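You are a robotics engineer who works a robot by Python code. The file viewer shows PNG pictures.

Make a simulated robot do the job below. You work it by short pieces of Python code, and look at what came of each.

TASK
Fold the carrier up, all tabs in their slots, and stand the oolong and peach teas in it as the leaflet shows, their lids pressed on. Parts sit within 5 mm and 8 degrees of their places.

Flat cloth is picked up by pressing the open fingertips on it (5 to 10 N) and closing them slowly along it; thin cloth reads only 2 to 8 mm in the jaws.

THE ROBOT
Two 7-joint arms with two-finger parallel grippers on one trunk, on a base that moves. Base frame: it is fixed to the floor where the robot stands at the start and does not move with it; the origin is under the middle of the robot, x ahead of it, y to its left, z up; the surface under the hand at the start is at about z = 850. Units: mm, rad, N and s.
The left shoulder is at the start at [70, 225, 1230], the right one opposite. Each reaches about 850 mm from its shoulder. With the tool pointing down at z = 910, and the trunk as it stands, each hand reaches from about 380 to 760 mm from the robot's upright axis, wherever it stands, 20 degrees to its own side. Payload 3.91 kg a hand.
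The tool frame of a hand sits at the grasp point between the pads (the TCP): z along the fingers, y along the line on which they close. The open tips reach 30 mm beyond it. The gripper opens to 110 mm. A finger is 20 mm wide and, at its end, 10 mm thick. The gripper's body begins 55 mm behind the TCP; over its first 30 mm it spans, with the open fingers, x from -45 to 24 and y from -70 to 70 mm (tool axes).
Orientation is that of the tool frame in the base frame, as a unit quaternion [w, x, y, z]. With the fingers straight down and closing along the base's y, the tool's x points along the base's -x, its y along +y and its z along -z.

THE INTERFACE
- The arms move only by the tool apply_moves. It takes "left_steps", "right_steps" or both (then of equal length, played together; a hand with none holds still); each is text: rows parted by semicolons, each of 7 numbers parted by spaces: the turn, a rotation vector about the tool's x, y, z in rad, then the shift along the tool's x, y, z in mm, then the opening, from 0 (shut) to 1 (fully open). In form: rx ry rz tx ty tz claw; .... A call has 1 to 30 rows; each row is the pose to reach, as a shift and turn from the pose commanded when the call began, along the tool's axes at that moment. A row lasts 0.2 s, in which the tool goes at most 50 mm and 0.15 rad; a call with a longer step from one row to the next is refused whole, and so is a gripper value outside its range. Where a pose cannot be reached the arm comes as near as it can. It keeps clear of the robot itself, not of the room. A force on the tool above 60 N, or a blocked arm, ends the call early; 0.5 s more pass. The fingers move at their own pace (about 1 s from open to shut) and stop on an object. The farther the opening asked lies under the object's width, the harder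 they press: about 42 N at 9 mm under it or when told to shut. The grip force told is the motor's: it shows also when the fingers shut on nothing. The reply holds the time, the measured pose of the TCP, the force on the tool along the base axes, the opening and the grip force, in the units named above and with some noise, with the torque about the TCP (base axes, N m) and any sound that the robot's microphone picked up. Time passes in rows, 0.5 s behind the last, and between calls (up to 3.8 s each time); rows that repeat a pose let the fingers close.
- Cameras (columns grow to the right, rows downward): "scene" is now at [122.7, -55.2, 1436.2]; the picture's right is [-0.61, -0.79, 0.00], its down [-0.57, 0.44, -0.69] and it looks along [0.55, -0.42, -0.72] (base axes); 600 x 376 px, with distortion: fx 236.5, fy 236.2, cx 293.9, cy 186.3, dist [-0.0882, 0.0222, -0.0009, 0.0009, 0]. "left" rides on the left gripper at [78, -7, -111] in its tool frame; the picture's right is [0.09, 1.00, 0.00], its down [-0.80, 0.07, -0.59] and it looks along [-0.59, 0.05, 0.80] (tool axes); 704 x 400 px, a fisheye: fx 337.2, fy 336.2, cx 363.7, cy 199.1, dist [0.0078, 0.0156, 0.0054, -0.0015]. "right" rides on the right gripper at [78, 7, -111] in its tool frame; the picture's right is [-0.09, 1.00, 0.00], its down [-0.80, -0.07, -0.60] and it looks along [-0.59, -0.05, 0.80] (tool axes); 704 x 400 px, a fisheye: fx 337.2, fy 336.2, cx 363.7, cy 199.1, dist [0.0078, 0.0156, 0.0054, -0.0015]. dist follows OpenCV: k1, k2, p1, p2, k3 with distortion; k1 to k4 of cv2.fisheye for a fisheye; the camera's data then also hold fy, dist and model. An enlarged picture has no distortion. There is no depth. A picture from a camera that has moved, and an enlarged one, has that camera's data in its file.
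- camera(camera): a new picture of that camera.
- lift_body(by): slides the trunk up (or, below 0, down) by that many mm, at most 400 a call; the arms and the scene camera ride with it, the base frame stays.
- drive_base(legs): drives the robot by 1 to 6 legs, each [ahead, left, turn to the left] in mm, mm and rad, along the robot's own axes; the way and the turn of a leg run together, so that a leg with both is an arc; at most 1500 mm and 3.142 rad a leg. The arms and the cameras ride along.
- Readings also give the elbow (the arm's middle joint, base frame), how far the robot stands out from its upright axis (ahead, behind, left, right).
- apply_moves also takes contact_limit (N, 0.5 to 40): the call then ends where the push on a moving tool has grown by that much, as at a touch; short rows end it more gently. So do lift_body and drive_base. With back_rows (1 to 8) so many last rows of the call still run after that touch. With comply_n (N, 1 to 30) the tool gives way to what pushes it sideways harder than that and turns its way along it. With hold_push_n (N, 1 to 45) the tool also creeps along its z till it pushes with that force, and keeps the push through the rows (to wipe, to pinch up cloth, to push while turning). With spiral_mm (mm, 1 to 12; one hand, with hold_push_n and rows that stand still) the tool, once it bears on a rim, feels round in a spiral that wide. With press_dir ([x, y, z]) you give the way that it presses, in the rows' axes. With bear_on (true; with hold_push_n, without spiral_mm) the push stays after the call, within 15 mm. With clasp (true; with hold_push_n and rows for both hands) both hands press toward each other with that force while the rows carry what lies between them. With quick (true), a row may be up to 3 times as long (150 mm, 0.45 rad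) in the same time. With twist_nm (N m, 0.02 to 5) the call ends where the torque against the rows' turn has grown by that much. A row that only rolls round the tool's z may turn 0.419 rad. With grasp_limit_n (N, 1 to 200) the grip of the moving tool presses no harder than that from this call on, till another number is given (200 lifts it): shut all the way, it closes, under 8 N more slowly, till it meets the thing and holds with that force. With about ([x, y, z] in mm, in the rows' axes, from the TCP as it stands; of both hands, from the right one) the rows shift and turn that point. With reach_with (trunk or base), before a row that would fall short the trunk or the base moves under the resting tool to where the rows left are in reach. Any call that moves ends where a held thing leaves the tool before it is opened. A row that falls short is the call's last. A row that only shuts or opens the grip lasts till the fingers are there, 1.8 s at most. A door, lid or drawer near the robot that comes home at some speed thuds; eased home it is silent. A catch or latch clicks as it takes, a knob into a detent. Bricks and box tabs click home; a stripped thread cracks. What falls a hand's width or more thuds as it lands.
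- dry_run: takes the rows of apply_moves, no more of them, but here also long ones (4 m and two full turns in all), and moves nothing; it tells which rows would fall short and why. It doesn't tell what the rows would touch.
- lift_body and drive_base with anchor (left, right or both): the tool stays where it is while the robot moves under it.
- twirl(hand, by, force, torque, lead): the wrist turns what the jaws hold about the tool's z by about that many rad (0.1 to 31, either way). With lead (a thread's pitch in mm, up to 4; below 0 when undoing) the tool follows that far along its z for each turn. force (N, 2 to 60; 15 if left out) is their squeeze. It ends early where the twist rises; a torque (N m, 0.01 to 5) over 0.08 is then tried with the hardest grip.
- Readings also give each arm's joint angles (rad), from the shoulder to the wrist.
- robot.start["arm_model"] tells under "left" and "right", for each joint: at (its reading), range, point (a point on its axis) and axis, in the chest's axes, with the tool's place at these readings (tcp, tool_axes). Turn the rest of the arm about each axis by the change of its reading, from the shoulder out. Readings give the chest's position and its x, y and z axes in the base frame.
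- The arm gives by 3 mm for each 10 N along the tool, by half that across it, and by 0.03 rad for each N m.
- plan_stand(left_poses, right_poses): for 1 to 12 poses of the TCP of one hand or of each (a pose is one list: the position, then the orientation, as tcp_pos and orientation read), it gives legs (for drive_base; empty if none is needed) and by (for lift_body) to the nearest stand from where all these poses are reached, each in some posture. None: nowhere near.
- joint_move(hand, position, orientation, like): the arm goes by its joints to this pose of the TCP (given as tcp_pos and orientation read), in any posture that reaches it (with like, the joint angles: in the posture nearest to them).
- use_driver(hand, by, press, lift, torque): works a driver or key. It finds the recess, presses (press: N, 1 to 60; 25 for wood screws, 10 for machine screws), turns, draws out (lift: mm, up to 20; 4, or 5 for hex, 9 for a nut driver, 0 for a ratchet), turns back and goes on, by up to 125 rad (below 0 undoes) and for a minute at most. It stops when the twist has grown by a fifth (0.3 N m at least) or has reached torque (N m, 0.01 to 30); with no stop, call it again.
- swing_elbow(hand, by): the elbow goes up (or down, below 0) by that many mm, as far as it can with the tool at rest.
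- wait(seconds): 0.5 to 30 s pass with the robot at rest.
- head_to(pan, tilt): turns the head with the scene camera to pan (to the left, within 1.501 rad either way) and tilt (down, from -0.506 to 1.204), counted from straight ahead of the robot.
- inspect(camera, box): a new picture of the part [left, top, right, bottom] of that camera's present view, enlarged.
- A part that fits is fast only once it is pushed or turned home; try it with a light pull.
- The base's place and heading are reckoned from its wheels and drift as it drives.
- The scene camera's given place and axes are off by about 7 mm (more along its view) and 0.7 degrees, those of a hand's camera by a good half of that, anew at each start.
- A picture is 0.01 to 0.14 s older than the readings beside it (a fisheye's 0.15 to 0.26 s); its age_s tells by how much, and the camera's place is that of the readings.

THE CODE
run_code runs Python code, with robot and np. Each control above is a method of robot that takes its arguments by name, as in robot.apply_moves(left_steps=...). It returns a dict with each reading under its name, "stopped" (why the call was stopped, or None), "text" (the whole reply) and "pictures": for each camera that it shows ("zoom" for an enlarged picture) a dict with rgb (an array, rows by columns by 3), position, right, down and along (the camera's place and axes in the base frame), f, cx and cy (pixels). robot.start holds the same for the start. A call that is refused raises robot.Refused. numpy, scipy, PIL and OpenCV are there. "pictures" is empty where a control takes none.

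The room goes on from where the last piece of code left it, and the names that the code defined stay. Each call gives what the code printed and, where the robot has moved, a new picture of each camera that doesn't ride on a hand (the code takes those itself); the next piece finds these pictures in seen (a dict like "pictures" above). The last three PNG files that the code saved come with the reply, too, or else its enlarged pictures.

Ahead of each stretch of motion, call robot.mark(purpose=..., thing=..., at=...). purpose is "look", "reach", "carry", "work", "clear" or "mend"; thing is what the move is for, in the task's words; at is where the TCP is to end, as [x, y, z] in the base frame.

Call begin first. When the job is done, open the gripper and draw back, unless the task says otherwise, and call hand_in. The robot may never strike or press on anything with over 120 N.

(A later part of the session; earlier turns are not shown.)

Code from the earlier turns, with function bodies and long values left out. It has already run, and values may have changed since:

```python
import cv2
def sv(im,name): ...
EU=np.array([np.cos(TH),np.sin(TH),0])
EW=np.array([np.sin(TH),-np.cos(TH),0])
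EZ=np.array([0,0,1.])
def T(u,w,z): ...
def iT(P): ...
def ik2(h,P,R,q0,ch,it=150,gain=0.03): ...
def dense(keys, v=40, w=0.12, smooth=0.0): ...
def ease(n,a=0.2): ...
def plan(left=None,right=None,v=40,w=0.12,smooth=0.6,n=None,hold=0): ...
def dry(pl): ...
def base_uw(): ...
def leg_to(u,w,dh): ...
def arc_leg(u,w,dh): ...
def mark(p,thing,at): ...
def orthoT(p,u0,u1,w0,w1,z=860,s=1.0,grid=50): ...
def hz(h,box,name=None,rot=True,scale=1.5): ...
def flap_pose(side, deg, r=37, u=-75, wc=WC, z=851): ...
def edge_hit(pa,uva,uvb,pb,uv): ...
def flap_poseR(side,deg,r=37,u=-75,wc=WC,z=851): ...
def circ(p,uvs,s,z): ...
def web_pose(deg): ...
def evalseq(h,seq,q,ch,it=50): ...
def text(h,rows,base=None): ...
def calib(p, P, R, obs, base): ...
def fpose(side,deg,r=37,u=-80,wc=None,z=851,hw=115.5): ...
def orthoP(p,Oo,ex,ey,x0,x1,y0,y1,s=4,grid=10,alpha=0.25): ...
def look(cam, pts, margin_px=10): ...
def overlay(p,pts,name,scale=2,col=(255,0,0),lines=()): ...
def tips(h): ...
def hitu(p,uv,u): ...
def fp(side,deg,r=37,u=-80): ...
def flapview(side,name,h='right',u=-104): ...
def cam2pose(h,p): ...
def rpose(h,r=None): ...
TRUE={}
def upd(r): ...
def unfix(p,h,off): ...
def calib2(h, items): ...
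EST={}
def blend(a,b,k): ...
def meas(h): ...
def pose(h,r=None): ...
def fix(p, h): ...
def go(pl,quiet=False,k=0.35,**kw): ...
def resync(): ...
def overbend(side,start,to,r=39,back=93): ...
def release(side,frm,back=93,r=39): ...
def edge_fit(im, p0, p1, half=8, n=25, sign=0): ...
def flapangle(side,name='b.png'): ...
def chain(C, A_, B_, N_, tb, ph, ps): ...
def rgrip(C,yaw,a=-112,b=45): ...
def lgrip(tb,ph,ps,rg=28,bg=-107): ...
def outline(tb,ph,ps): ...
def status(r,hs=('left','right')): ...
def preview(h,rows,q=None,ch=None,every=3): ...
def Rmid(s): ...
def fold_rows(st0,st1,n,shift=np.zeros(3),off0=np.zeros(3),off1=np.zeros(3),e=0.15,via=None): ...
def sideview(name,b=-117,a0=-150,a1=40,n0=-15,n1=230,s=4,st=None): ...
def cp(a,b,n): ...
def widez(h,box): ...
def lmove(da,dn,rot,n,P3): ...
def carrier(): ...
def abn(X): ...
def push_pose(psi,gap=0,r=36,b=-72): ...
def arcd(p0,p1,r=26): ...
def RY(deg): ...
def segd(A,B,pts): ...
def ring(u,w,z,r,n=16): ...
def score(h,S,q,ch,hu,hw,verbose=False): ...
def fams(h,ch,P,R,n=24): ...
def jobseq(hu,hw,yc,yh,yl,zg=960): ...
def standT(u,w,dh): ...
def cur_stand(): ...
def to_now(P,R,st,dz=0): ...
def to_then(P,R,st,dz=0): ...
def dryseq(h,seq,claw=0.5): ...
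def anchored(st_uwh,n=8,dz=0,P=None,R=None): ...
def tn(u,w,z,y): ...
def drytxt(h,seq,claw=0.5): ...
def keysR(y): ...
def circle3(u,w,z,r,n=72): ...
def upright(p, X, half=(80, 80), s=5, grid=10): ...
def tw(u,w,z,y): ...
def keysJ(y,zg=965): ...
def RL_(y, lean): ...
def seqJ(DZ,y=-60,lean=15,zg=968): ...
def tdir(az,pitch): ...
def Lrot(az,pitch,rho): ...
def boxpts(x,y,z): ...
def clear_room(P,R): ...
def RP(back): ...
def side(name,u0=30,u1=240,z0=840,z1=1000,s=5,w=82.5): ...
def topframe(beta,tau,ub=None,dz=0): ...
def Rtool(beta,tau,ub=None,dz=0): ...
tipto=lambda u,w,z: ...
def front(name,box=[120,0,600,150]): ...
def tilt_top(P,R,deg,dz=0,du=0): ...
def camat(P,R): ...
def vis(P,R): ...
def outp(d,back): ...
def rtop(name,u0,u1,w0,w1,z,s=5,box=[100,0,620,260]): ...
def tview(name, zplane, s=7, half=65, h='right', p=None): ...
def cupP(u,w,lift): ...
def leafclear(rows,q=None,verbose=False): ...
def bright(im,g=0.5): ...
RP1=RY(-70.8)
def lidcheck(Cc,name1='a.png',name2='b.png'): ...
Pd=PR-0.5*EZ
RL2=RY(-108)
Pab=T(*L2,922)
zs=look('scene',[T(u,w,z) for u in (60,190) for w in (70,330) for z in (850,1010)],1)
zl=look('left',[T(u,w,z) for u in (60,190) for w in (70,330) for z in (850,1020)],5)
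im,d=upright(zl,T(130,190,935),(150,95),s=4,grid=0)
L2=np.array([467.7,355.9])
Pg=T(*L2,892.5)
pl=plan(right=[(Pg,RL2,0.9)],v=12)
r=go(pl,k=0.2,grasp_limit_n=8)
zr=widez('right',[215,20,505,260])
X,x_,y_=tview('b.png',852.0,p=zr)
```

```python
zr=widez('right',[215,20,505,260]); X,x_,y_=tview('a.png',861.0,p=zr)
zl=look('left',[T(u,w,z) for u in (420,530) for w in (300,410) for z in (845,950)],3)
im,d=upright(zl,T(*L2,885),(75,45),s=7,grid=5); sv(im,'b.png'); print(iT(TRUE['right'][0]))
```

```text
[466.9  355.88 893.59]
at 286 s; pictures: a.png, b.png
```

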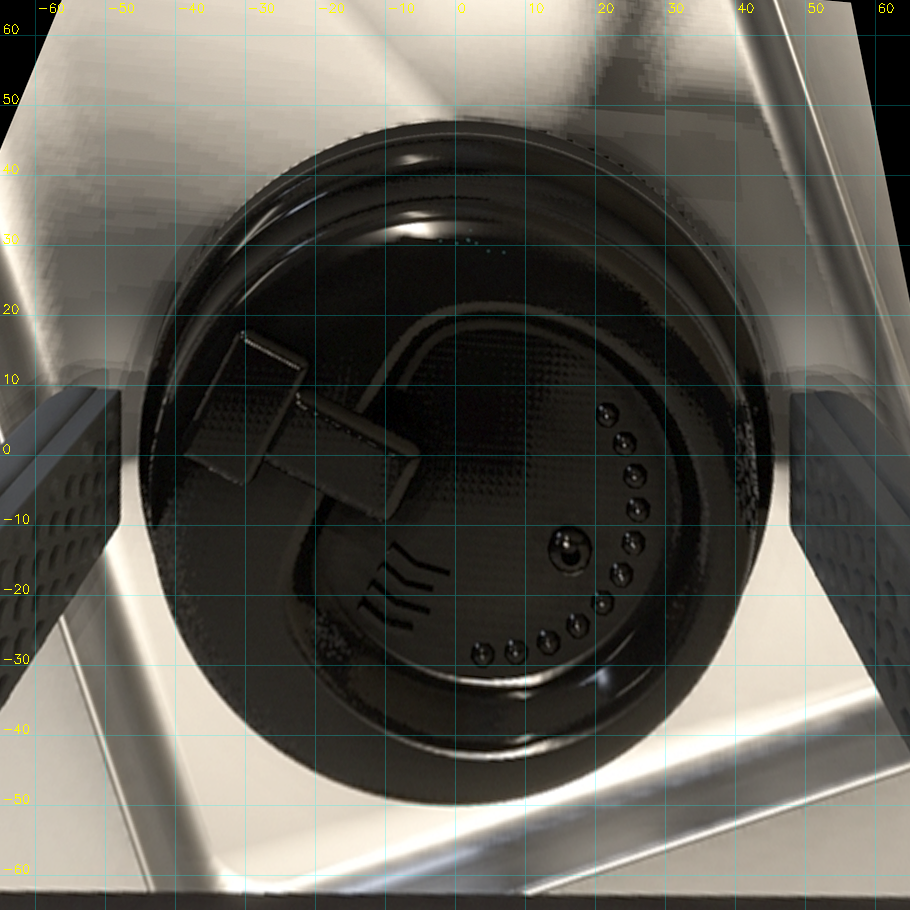

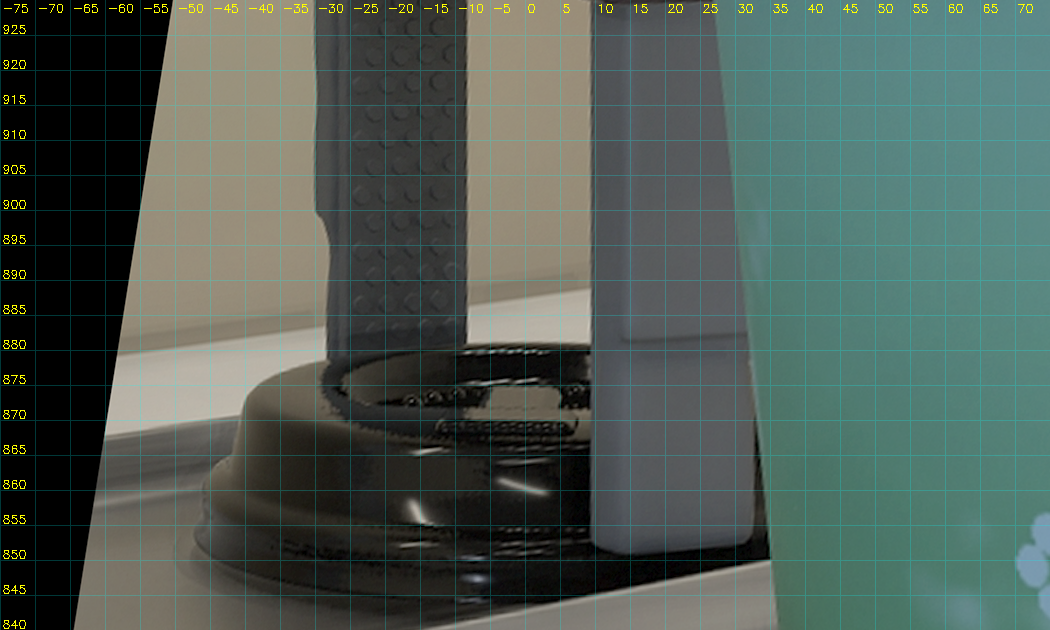

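```python
Pg=T(467.5,356.5,894.2)
mark('mend','lid for the peach tea',Pg)
r=go({'right':[(pose('right')[0],RL2,0.91),(Pg,RL2,0.91),(Pg,RL2,0.91),(Pg,RL2,0.0)]},k=0.1,grasp_limit_n=8)
zr=widez('right',[215,20,505,260]); X,x_,y_=tview('b.png',852.0,p=zr); print(iT(X))
```

```text
t 290.1 stopped: None
  right uwz [466.4 357.5 894.3] F [-1.   0.6 -0.3] M [-0.   -0.02  0.01] w 82.6 g 9.5 q [ 0.64  0.44  0.74  0.53  0.46 -1.23  1.27] elb [ 143.  281. 1214.]
  * left_mean force : [-0.04 -0.02  0.18]
  * right_mean force : [ 0.13 -0.08  0.09]
  est {'right': array([467.4, 356.6, 894.3])}
[467.44 356.56 852.  ]
at 290 s; pictures: scene, b.png
```

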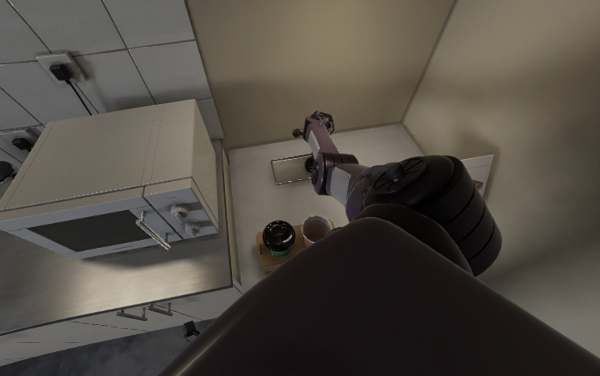

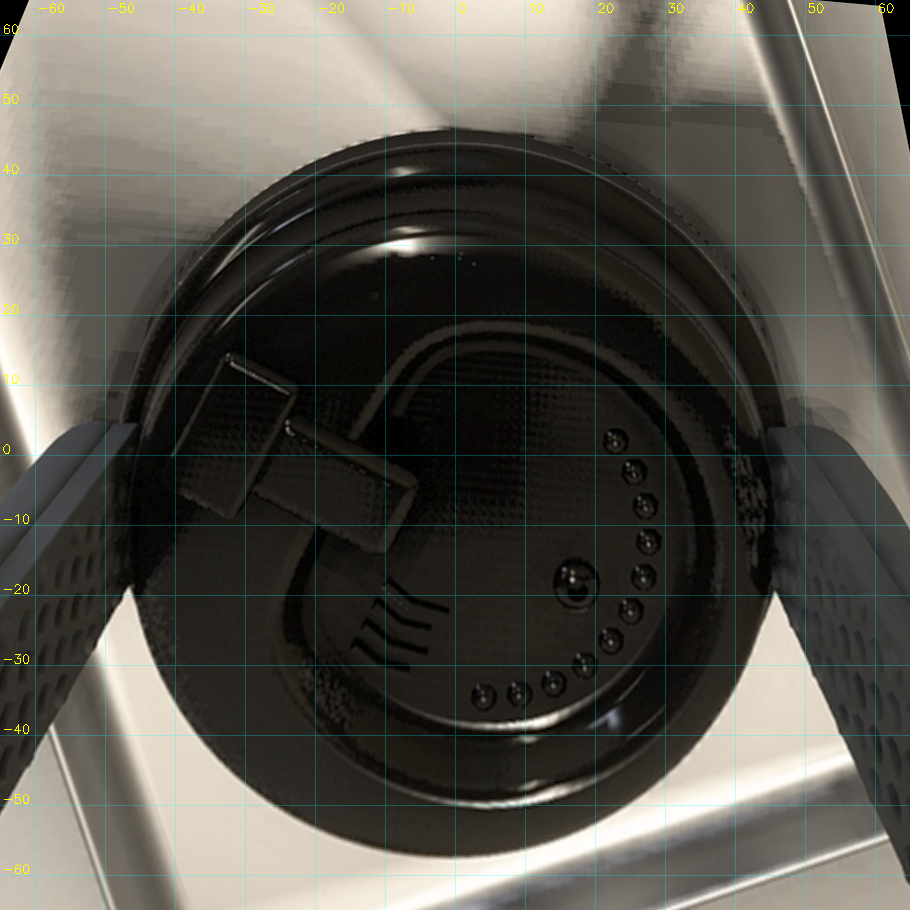

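```python
RO=np.array([126.8,253.9]); RP2=RY(-59.4); xh=RP2[:,0]; Ph=T(*RO,1036)-11*xh
pl=plan(right=[(T(462,353,932),RL2,None),(T(400,325,1000),RY(-94),None),(T(280,290,1043),RY(-74),None),(T(165,268,1042),RP2,None),(Ph,RP2,None)],v=36,smooth=0.5,hold=2)
print([tuple(map(float,iT(P).round())) for P,R,c in pl['right']]); r=dry(pl); print(leafclear(pl['right']))
mark('carry','lid for the peach tea',T(*RO,1024))
if 'every row' in r['text']: r=go(pl,k=0.2)
```

```text
[(466.0, 356.0, 904.0), (460.0, 353.0, 925.0), (444.0, 345.0, 952.0), (421.0, 334.0, 977.0), (396.0, 324.0, 999.0), (365.0, 315.0, 1013.0), (333.0, 305.0, 1024.0), (300.0, 296.0, 1035.0), (267.0, 288.0, 1042.0), (232.0, 281.0, 1043.0), (197.0, 274.0, 1042.0), (164.0, 268.0, 1041.0), (142.0, 265.0, 1038.0), (132.0, 263.0, 1036.0), (132.0, 263.0, 1036.0), (132.0, 263.0, 1036.0)]
dry(16 rows): every row is in reach
(array([130., 130., 125., 120., 116., 116., 121., 131., 144., 159., 167., 174., 179., 182., 182., 182.]), array([-0.57, -0.05,  0.32,  2.37,  0.51, -1.85,  0.89]))
t 294.2 stopped: None
  right uwz [ 133.3  261.7 1034.8] F [-0.3  0.4  0.5] M [ 0.01  0.04 -0.01] w 82.6 g 9.1 q [-0.59 -0.03  0.3   2.38  0.57 -1.84  0.87] elb [-200.  361. 1159.]
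  * left_mean force : [ 0.06  0.14 -0.26]
  * right_mean force : [-0.03 -0.07 -0.07]
  est {'right': array([ 132.6,  263.1, 1035.8])}
at 294 s; pictures: scene
```

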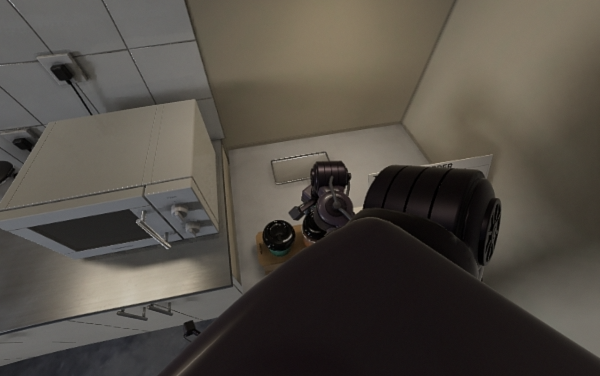

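```python
zl,zr=lidcheck(RO)
X,x_,y_=tview('c.png',986.3,s=8,half=65,p=zr); print(iT(X),[x_@EU,x_@EW],[y_@EU,y_@EW])
```

```text
side dir [-0.88  0.48]
[132.58 263.12 986.3 ] [np.float64(-0.5080093083992027), np.float64(-0.8613515789616711)] [np.float64(0.8613515789616711), np.float64(-0.5080093083992027)]
at 294 s; pictures: a.png, b.png, c.png
```

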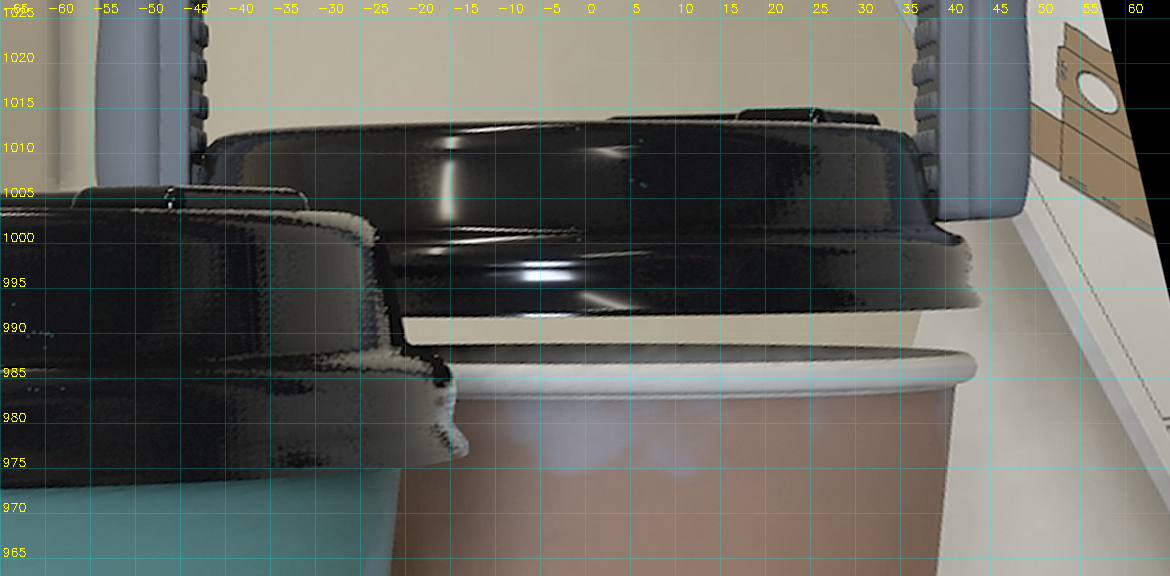

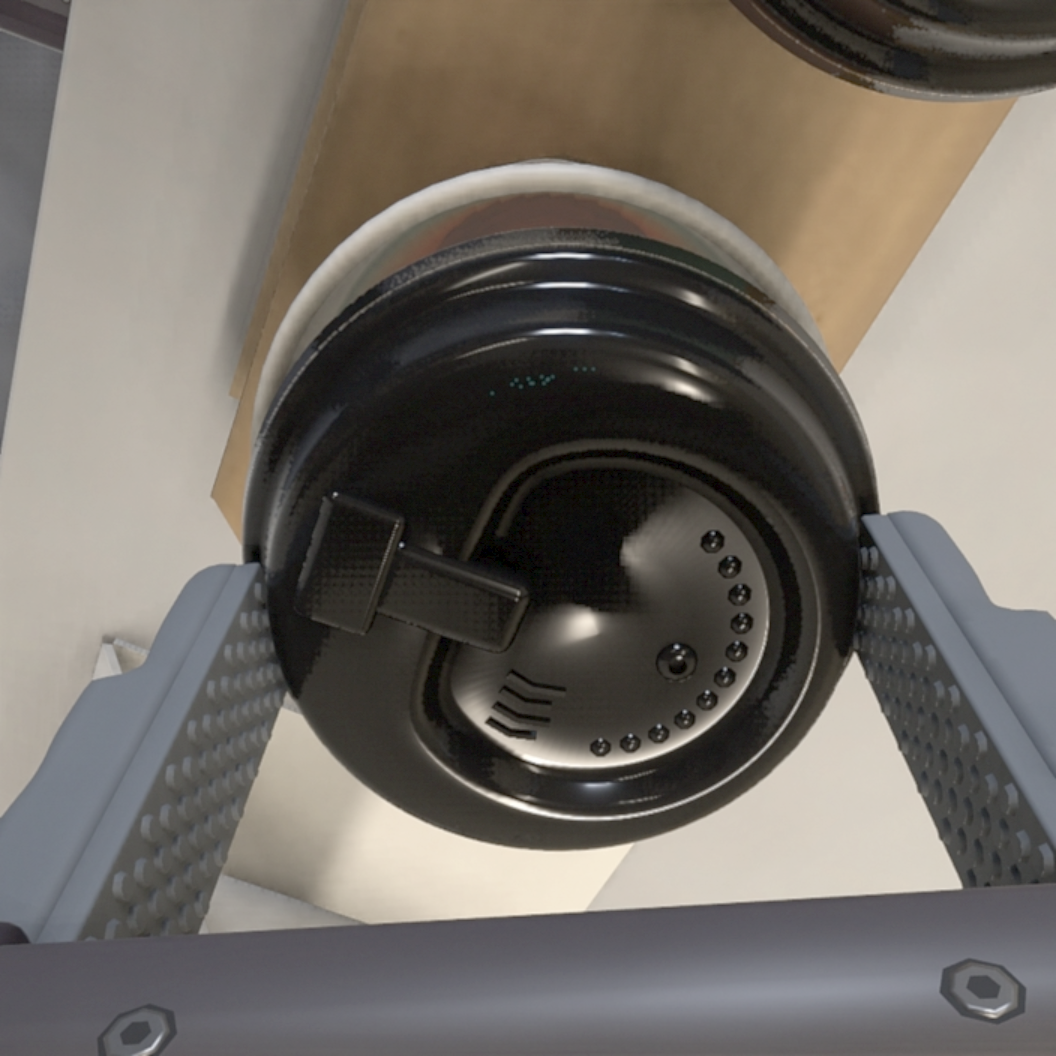

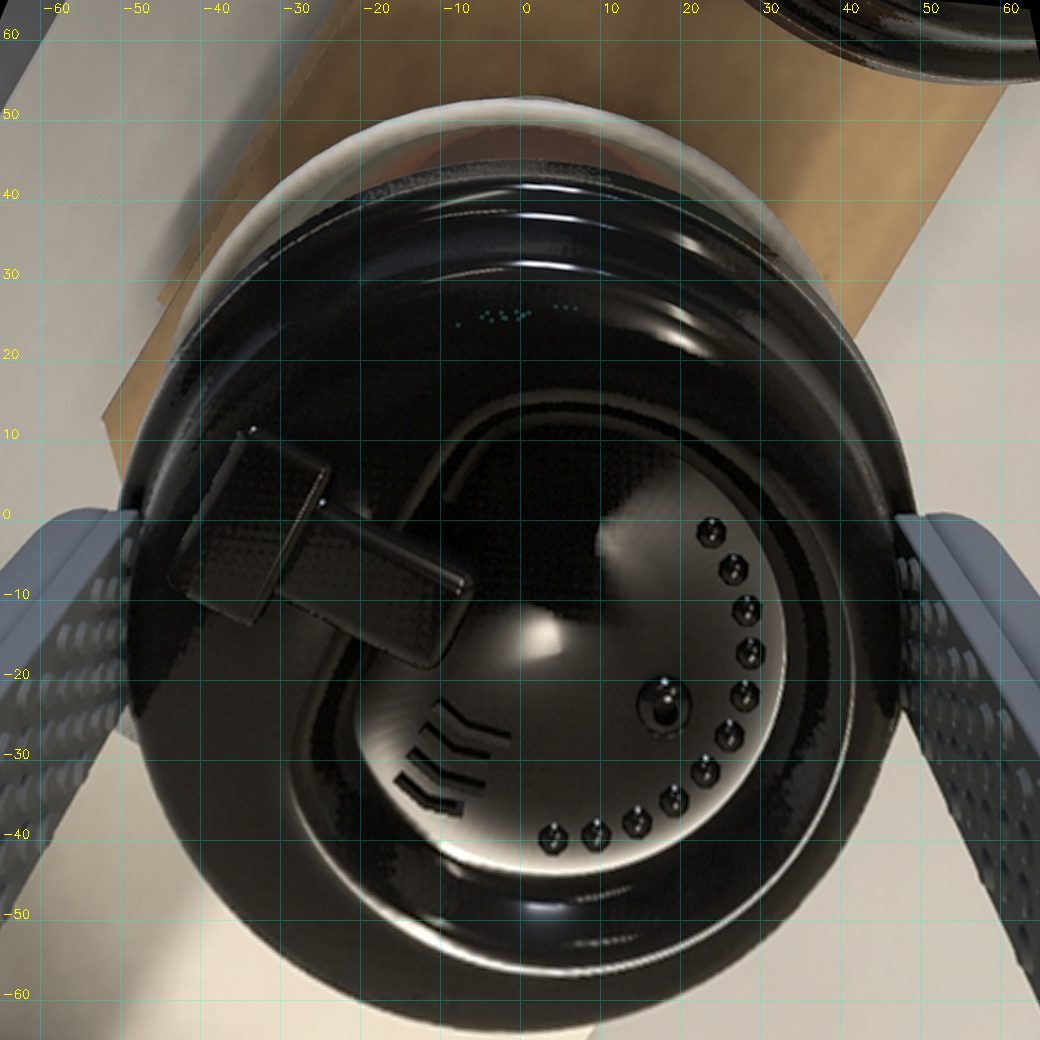

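```python
PR,RR=pose('right'); Pc=PR+9.7*x_-1.4*y_; print(iT(Pc))
mark('work','lid on the peach tea',Pc-11*EZ)
rows=[(PR*0.4+Pc*0.6,RP2,0),(Pc-1*EZ,RP2,0),(Pc-2.5*EZ,RP2,0)]+[(Pc-d*EZ,RP2,0) for d in (4.5,6.5,8.5,10.2,11.5,11.5,11.5)]
r=go({'right':rows},k=0.0)
zl,zr=lidcheck(RO)
```

```text
[ 126.42  255.48 1035.76]
t 296.2 stopped: None
  right uwz [ 124.9  254.7 1024.8] F [ 0.2 -0.7  0.8] M [0.   0.02 0.04] w 82.4 g 9.3 q [-0.62 -0.04  0.26  2.37  0.57 -1.79  0.89] elb [-206.  360. 1164.]
  * left_mean force : [ 0.12 -0.24 -0.02]
  * right_mean force : [ 0.23 -0.52  0.42]
  est {'right': array([ 126.4,  255.5, 1024.3])}
side dir [-0.88  0.48]
at 296 s; pictures: scene, a.png, b.png
```

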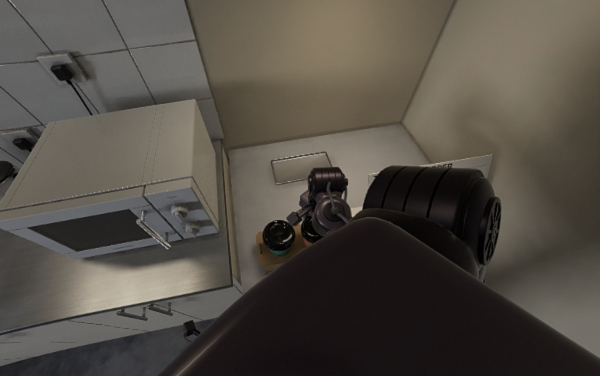

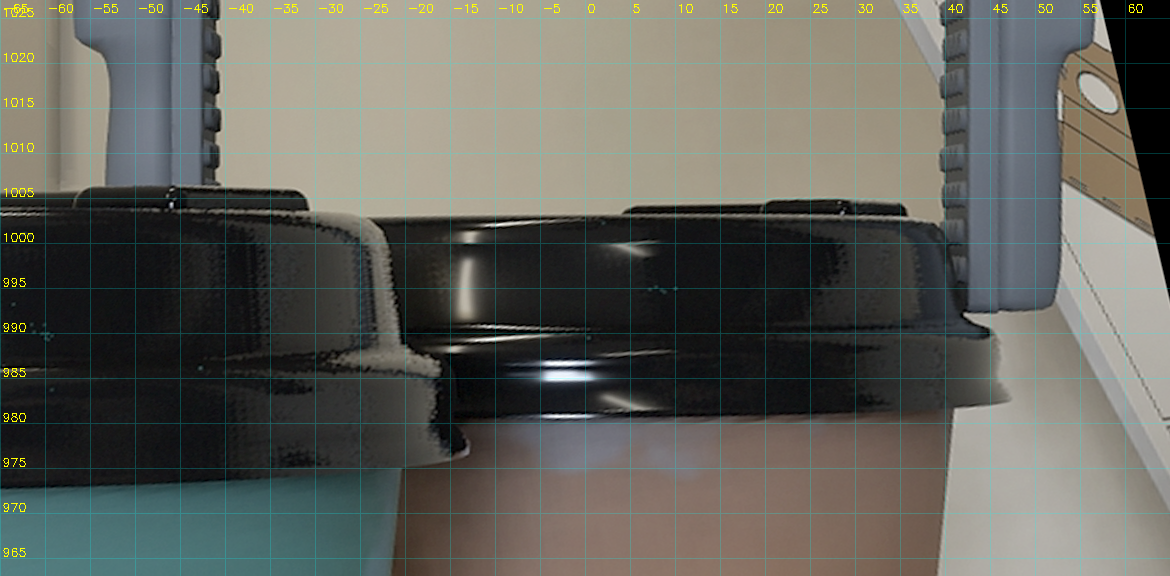

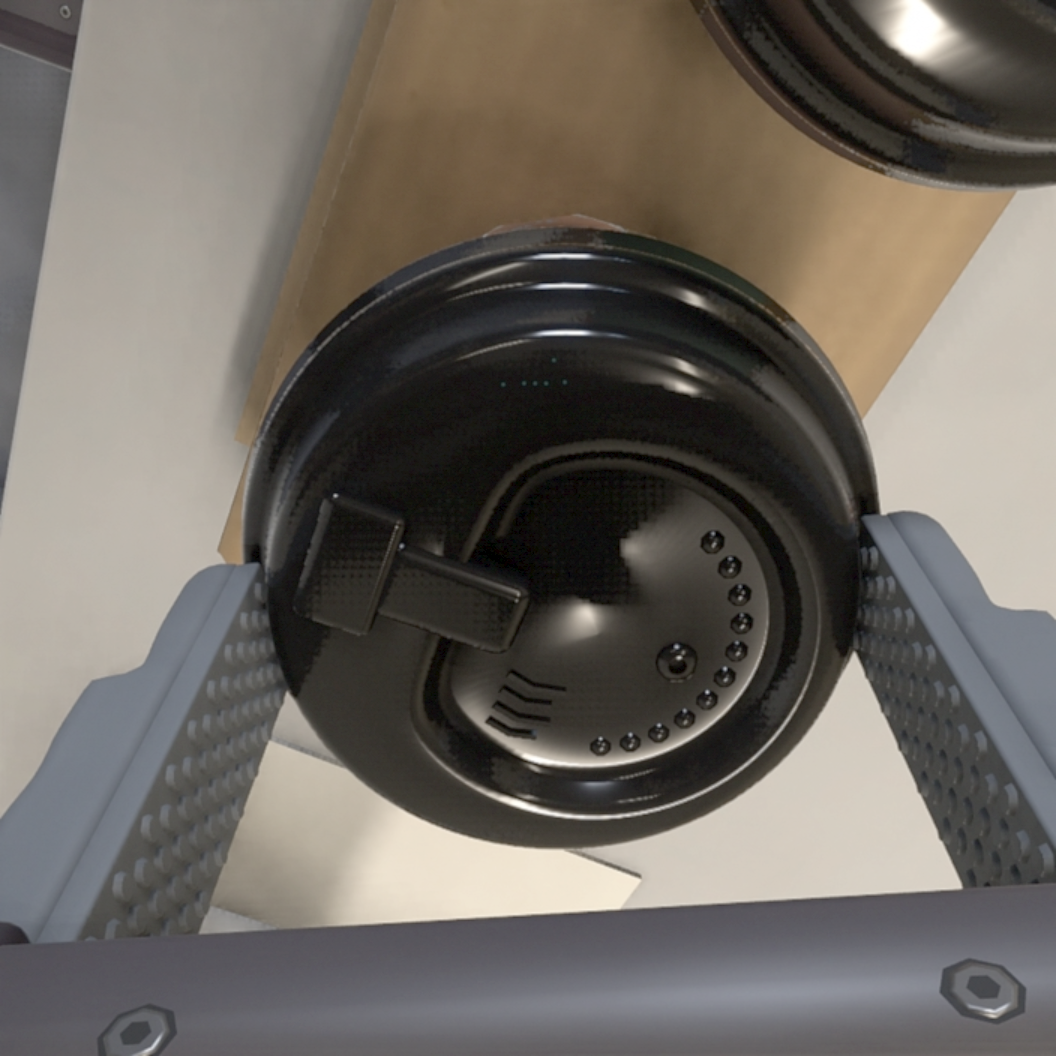

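```python
Pset=pose('right')[0].copy(); Ppress=Pset-9.3*EZ
r=go(plan(right=[(Ppress,RP2,None)],n=6,hold=2),k=0.0); EST['right']=(Ppress,RP2)
zl,zr=lidcheck(RO)
```

```text
t 297.9 stopped: None
  right uwz [ 125.1  254.3 1023.2] F [ 1.2 -0.6 21. ] M [-0.11 -0.11  0.02] w 82.7 g 10.3 q [-0.61 -0.04  0.26  2.36  0.57 -1.78  0.89] elb [-206.  361. 1164.]
  * left_mean force : [-0.03 -0.18  0.19]
  * right_mean force : [ 0.33  0.18 20.8 ]
  * heard : snap
  est {'right': array([ 125.2,  253.9, 1023.5])}
side dir [-0.88  0.48]
at 298 s; pictures: scene, a.png, b.png
```

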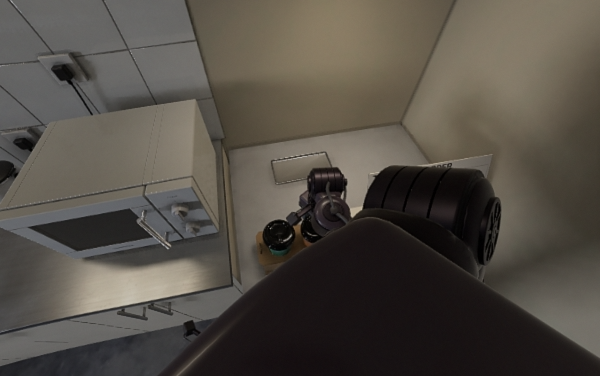

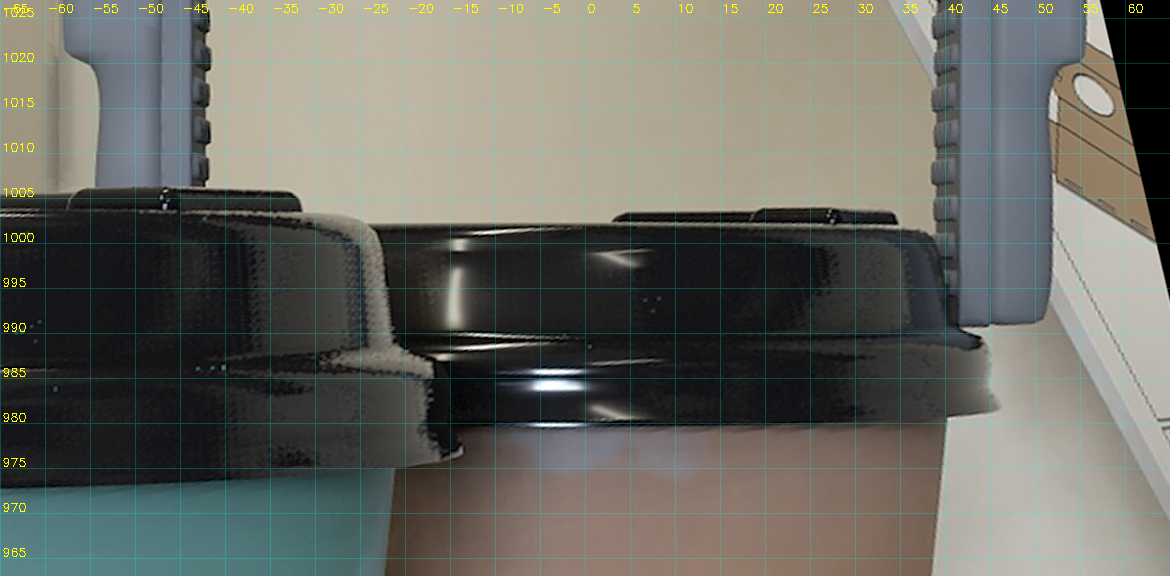

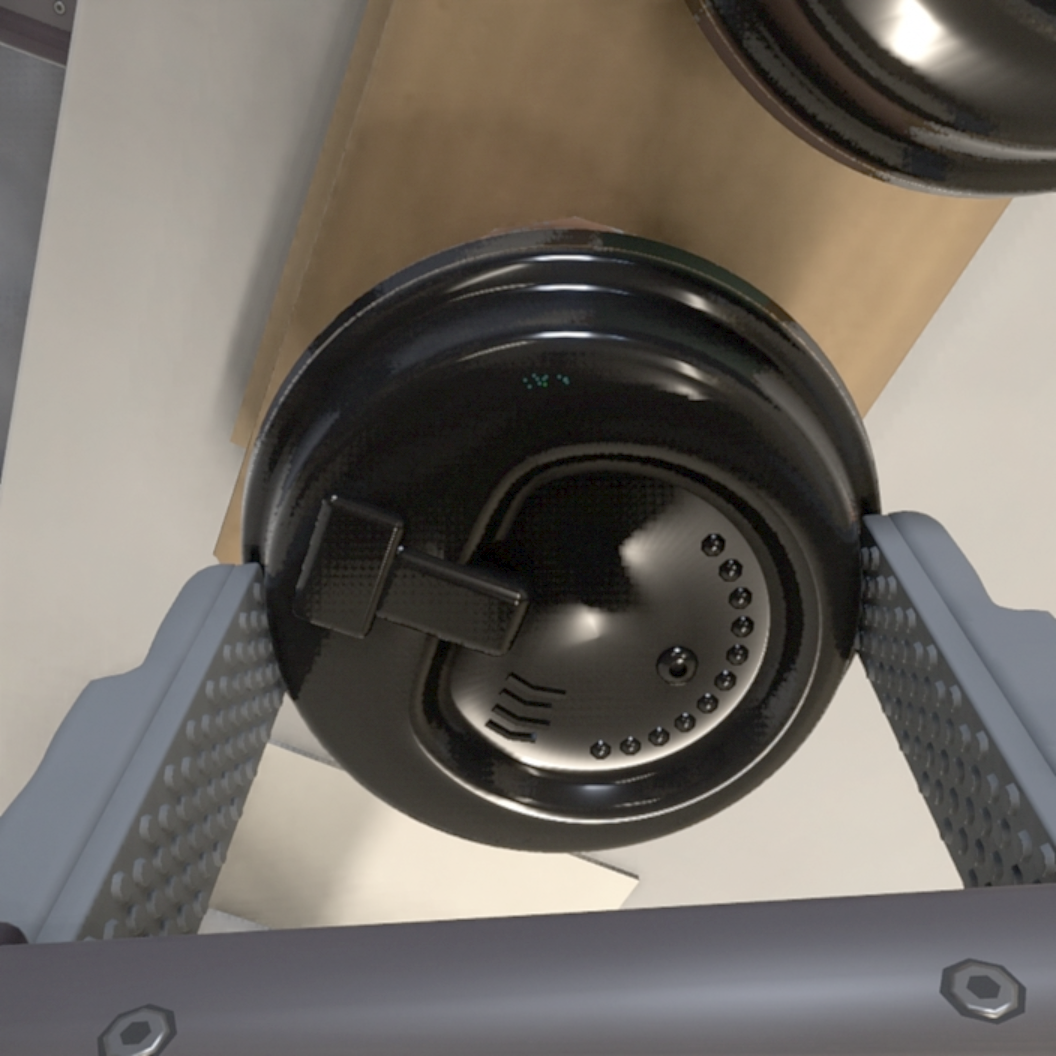

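```python
r=go(plan(right=[(Pset+0.6*EZ,RP2,None)],n=4,hold=3),k=0.0)
zl,zr=lidcheck(RO,name2='/tmp/x.png')
```

```text
t 299.4 stopped: None
  right uwz [ 124.2  257.2 1024.4] F [ 0.1 -0.3 -3.7] M [ 0.    0.   -0.01] w 82.8 g 10.0 q [-0.62 -0.04  0.26  2.37  0.57 -1.79  0.89] elb [-209.  363. 1162.]
  * left_mean force : [0.12 0.04 0.23]
  * right_mean force : [-0.22  0.21 -3.7 ]
  est {'right': array([ 126.4,  255.5, 1024.9])}
side dir [-0.88  0.48]
at 299 s; pictures: scene, a.png, x.png
```

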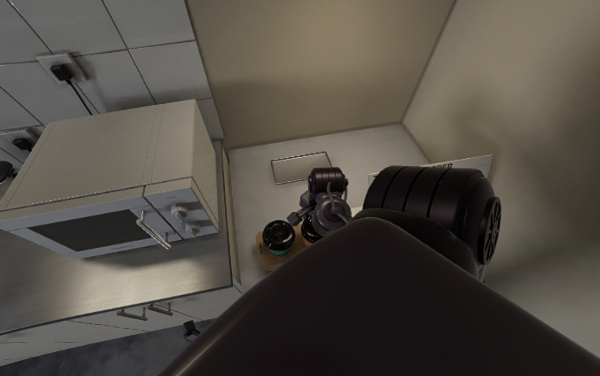

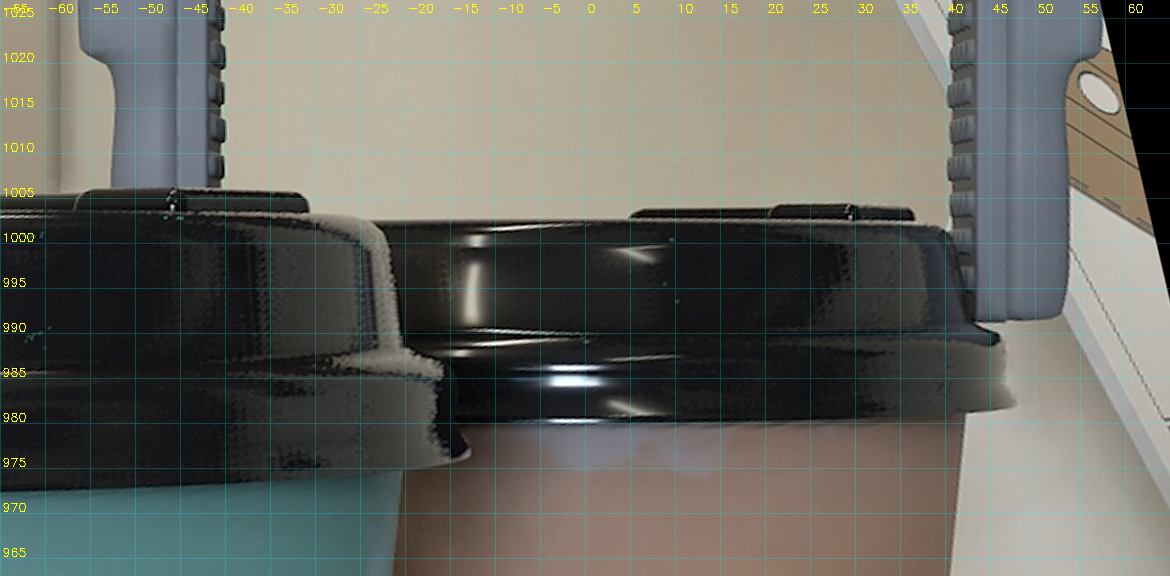

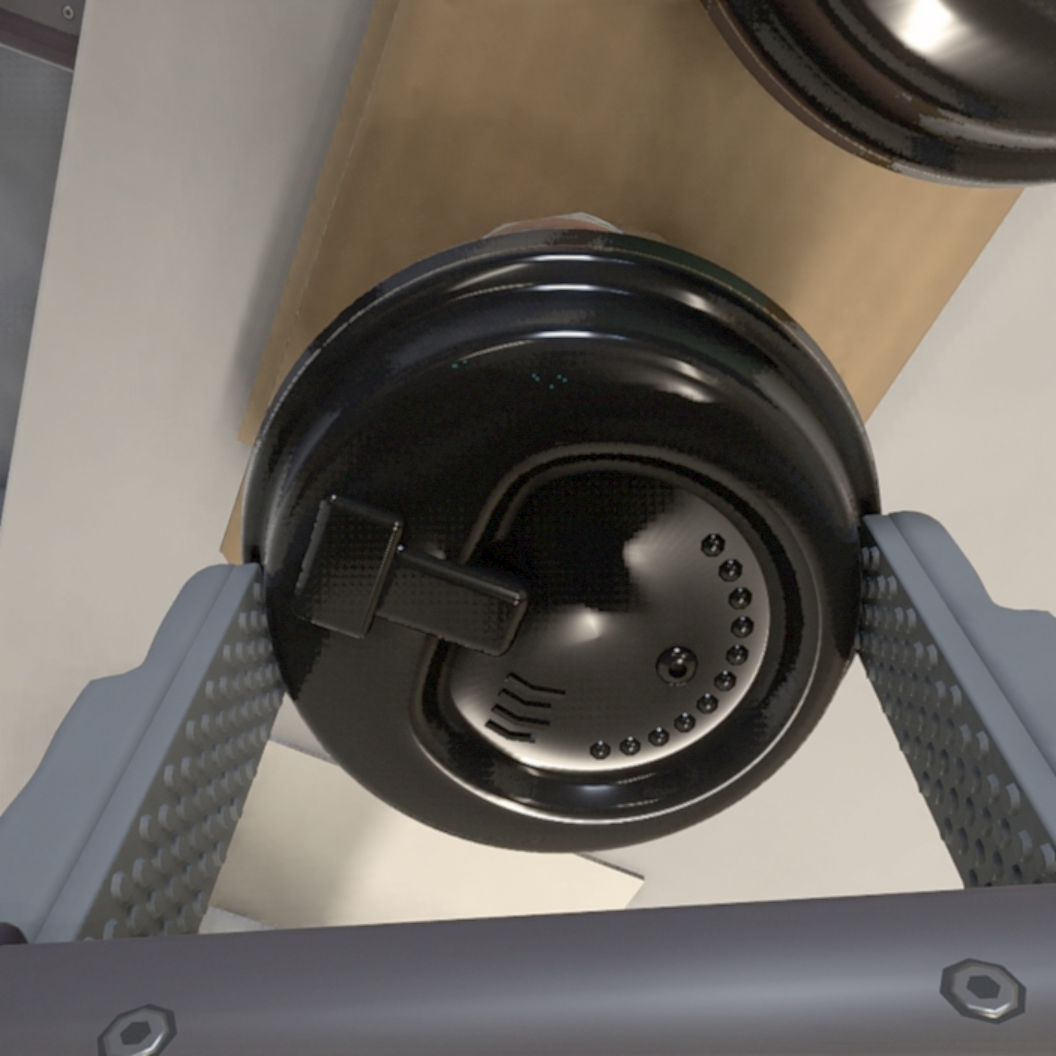

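```python
Pd=Pset-0.9*EZ; Pup=Pd+30*EZ
mark('clear','lid on the peach tea',Pup)
rows=[(Pd,RP2,0.0),(Pd,RP2,1.0)]+[(Pd+d*EZ,RP2,1.0) for d in (8,20,30)]
r=dry({'right':rows})
r=go({'right':rows},k=0.2)
zl=look('left',[T(u,w,z) for u in (55,190) for w in (70,330) for z in (850,1020)],5)
im,d=upright(zl,T(130,190,930),(150,105),s=4,grid=0); sv(im,'a.png')
zl=look('left',[T(u,w,z) for u in (55,80) for w in (80,320) for z in (850,880)],3)
im,d=upright(zl,T(65,190,860),(90,45),s=7,grid=0); sv(im,'b.png')
```

```text
dry(5 rows): every row is in reach
t 301.2 stopped: None
  right uwz [ 125.3  256.1 1053.2] F [ 0.4 -0.1 -0.1] M [0.01 0.03 0.01] w 109.8 g 0.1 q [-0.61  0.01  0.27  2.44  0.56 -1.89  0.94] elb [-198.  376. 1165.]
  est {'right': array([ 126.2,  255.6, 1053.4])}
at 301 s; pictures: scene, a.png, b.png
```

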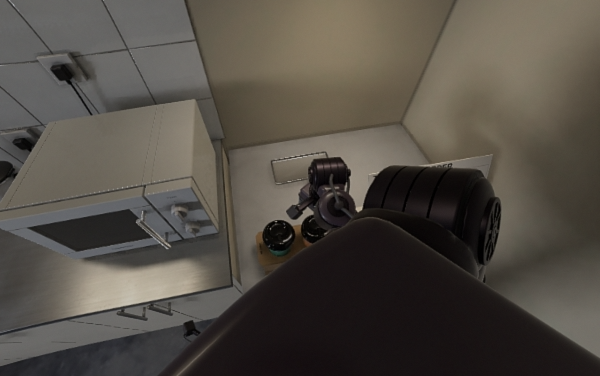

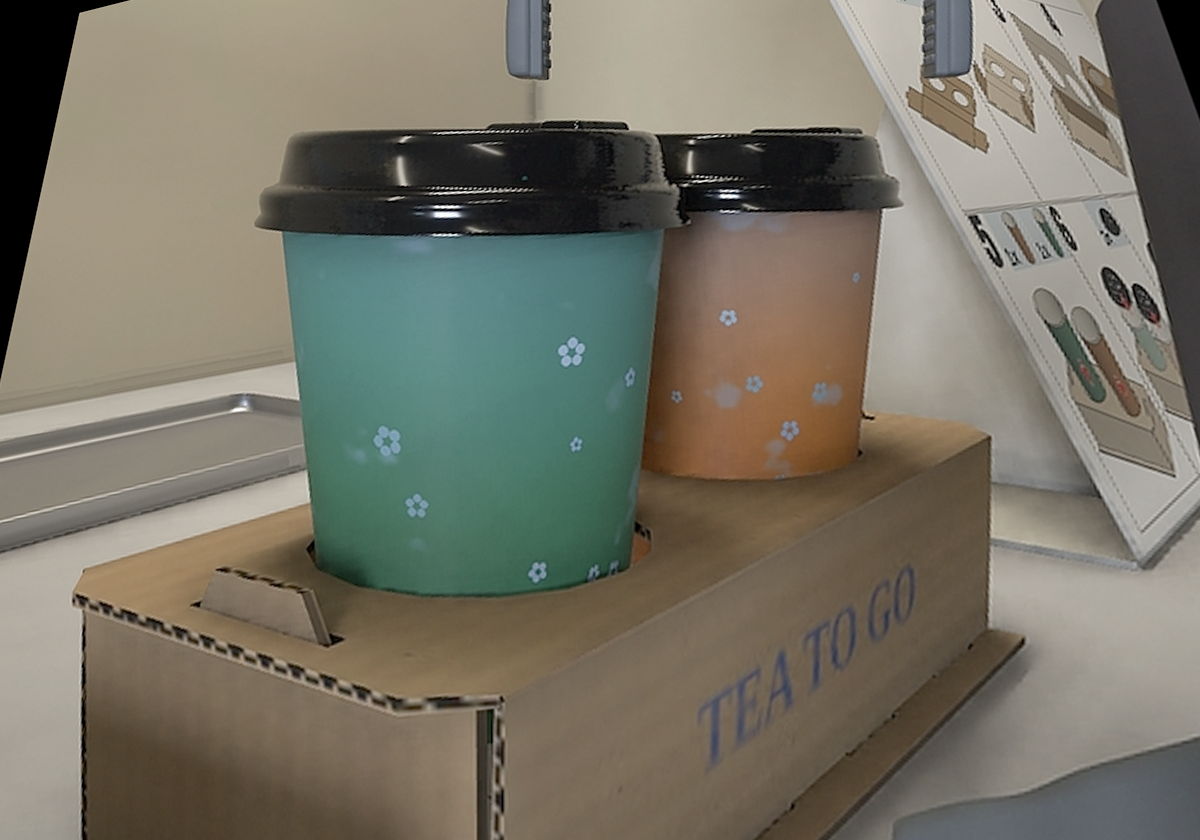

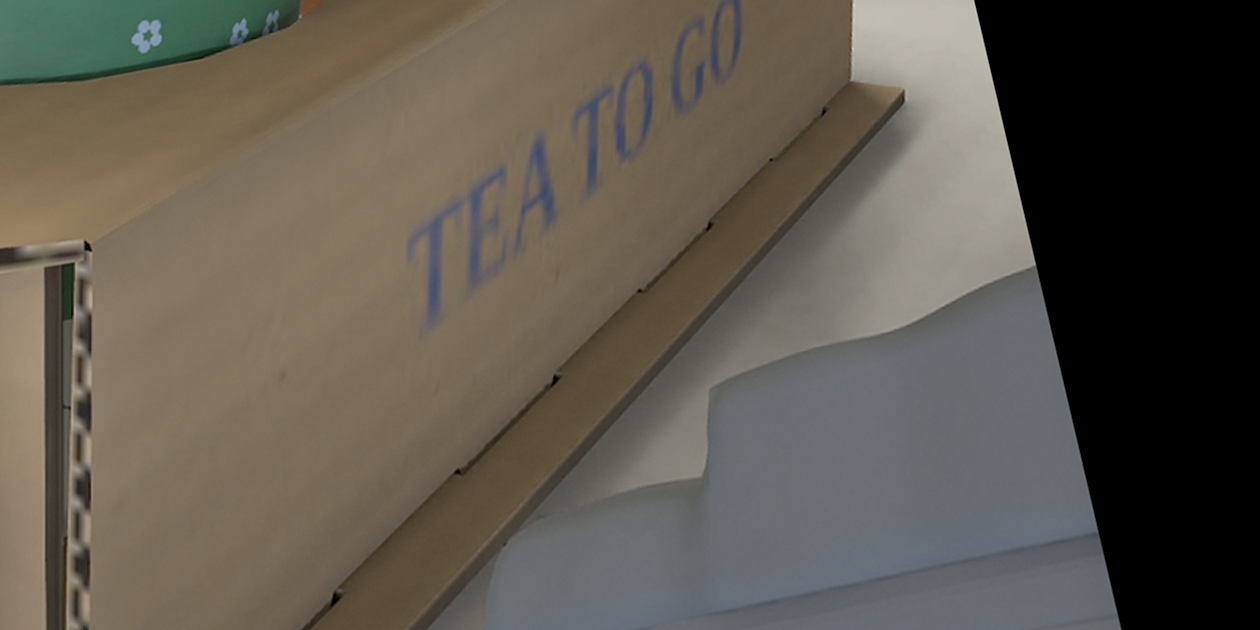

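```python
(u0,w0),h0=base_uw(); leg=arc_leg(u0-230,w0,h0); print(leg)
mark('clear','finished carrier with both teas',pose('right')[0]-230*EU)
r=upd(robot.drive_base(legs=[leg])); resync(); status(r)
PL,RL=pose('left'); r=go({'left':[(PL,RL,1.0)]},k=0.2)
zs=look('scene',[T(u,w,z) for u in (50,190) for w in (60,340) for z in (850,1010)],3)
sv(bright(cv2.resize(np.asarray(zs['rgb']).astype(np.uint8),None,fx=2,fy=2,interpolation=cv2.INTER_CUBIC),0.7),'a.png')
zl=look('left',[T(u,w,z) for u in (55,190) for w in (70,330) for z in (850,1020)],5)
im,d=upright(zl,T(130,200,930),(150,105),s=4,grid=0); sv(im,'b.png')
pr=fix(robot.camera(camera='right')['pictures']['right'],'right'); sv(cv2.resize(np.asarray(pr['rgb']).astype(np.uint8),None,fx=1.6,fy=1.6),'c.png')
```

```text
[-184.838229741062, 136.8752308717336, 0.0]
t 303.5 stopped: None
  left uwz [-260.5   24.2  929.9] F [-0.7  0.1 -0.1] M [ 0.01 -0.    0.02] w 0.0 g 6.8 q [ 0.39  0.73 -1.68  1.86  0.2  -0.21 -1.36] elb [-619. -287. 1199.]
  right uwz [-109.3  258.6 1054.1] F [1.2 0.2 1. ] M [-0.02  0.    0.  ] w 109.8 g 0.1 q [-0.61  0.01  0.27  2.44  0.56 -1.89  0.94] elb [-432.  378. 1164.]
t 304.9 stopped: None
  left uwz [-260.8   24.4  929.4] F [0.3 0.  0.2] M [ 0.01 -0.   -0.01] w 109.6 g 0.1 q [ 0.39  0.73 -1.68  1.86  0.2  -0.21 -1.36] elb [-619. -287. 1199.]
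  * left_mean force : [-0.04  0.06 -0.23]
  * right_mean force : [ 0.01 -0.05 -0.12]
  est {'left': array([-260.3,   24.2,  929.7])}
at 305 s; pictures: scene, a.png, b.png, c.png
```

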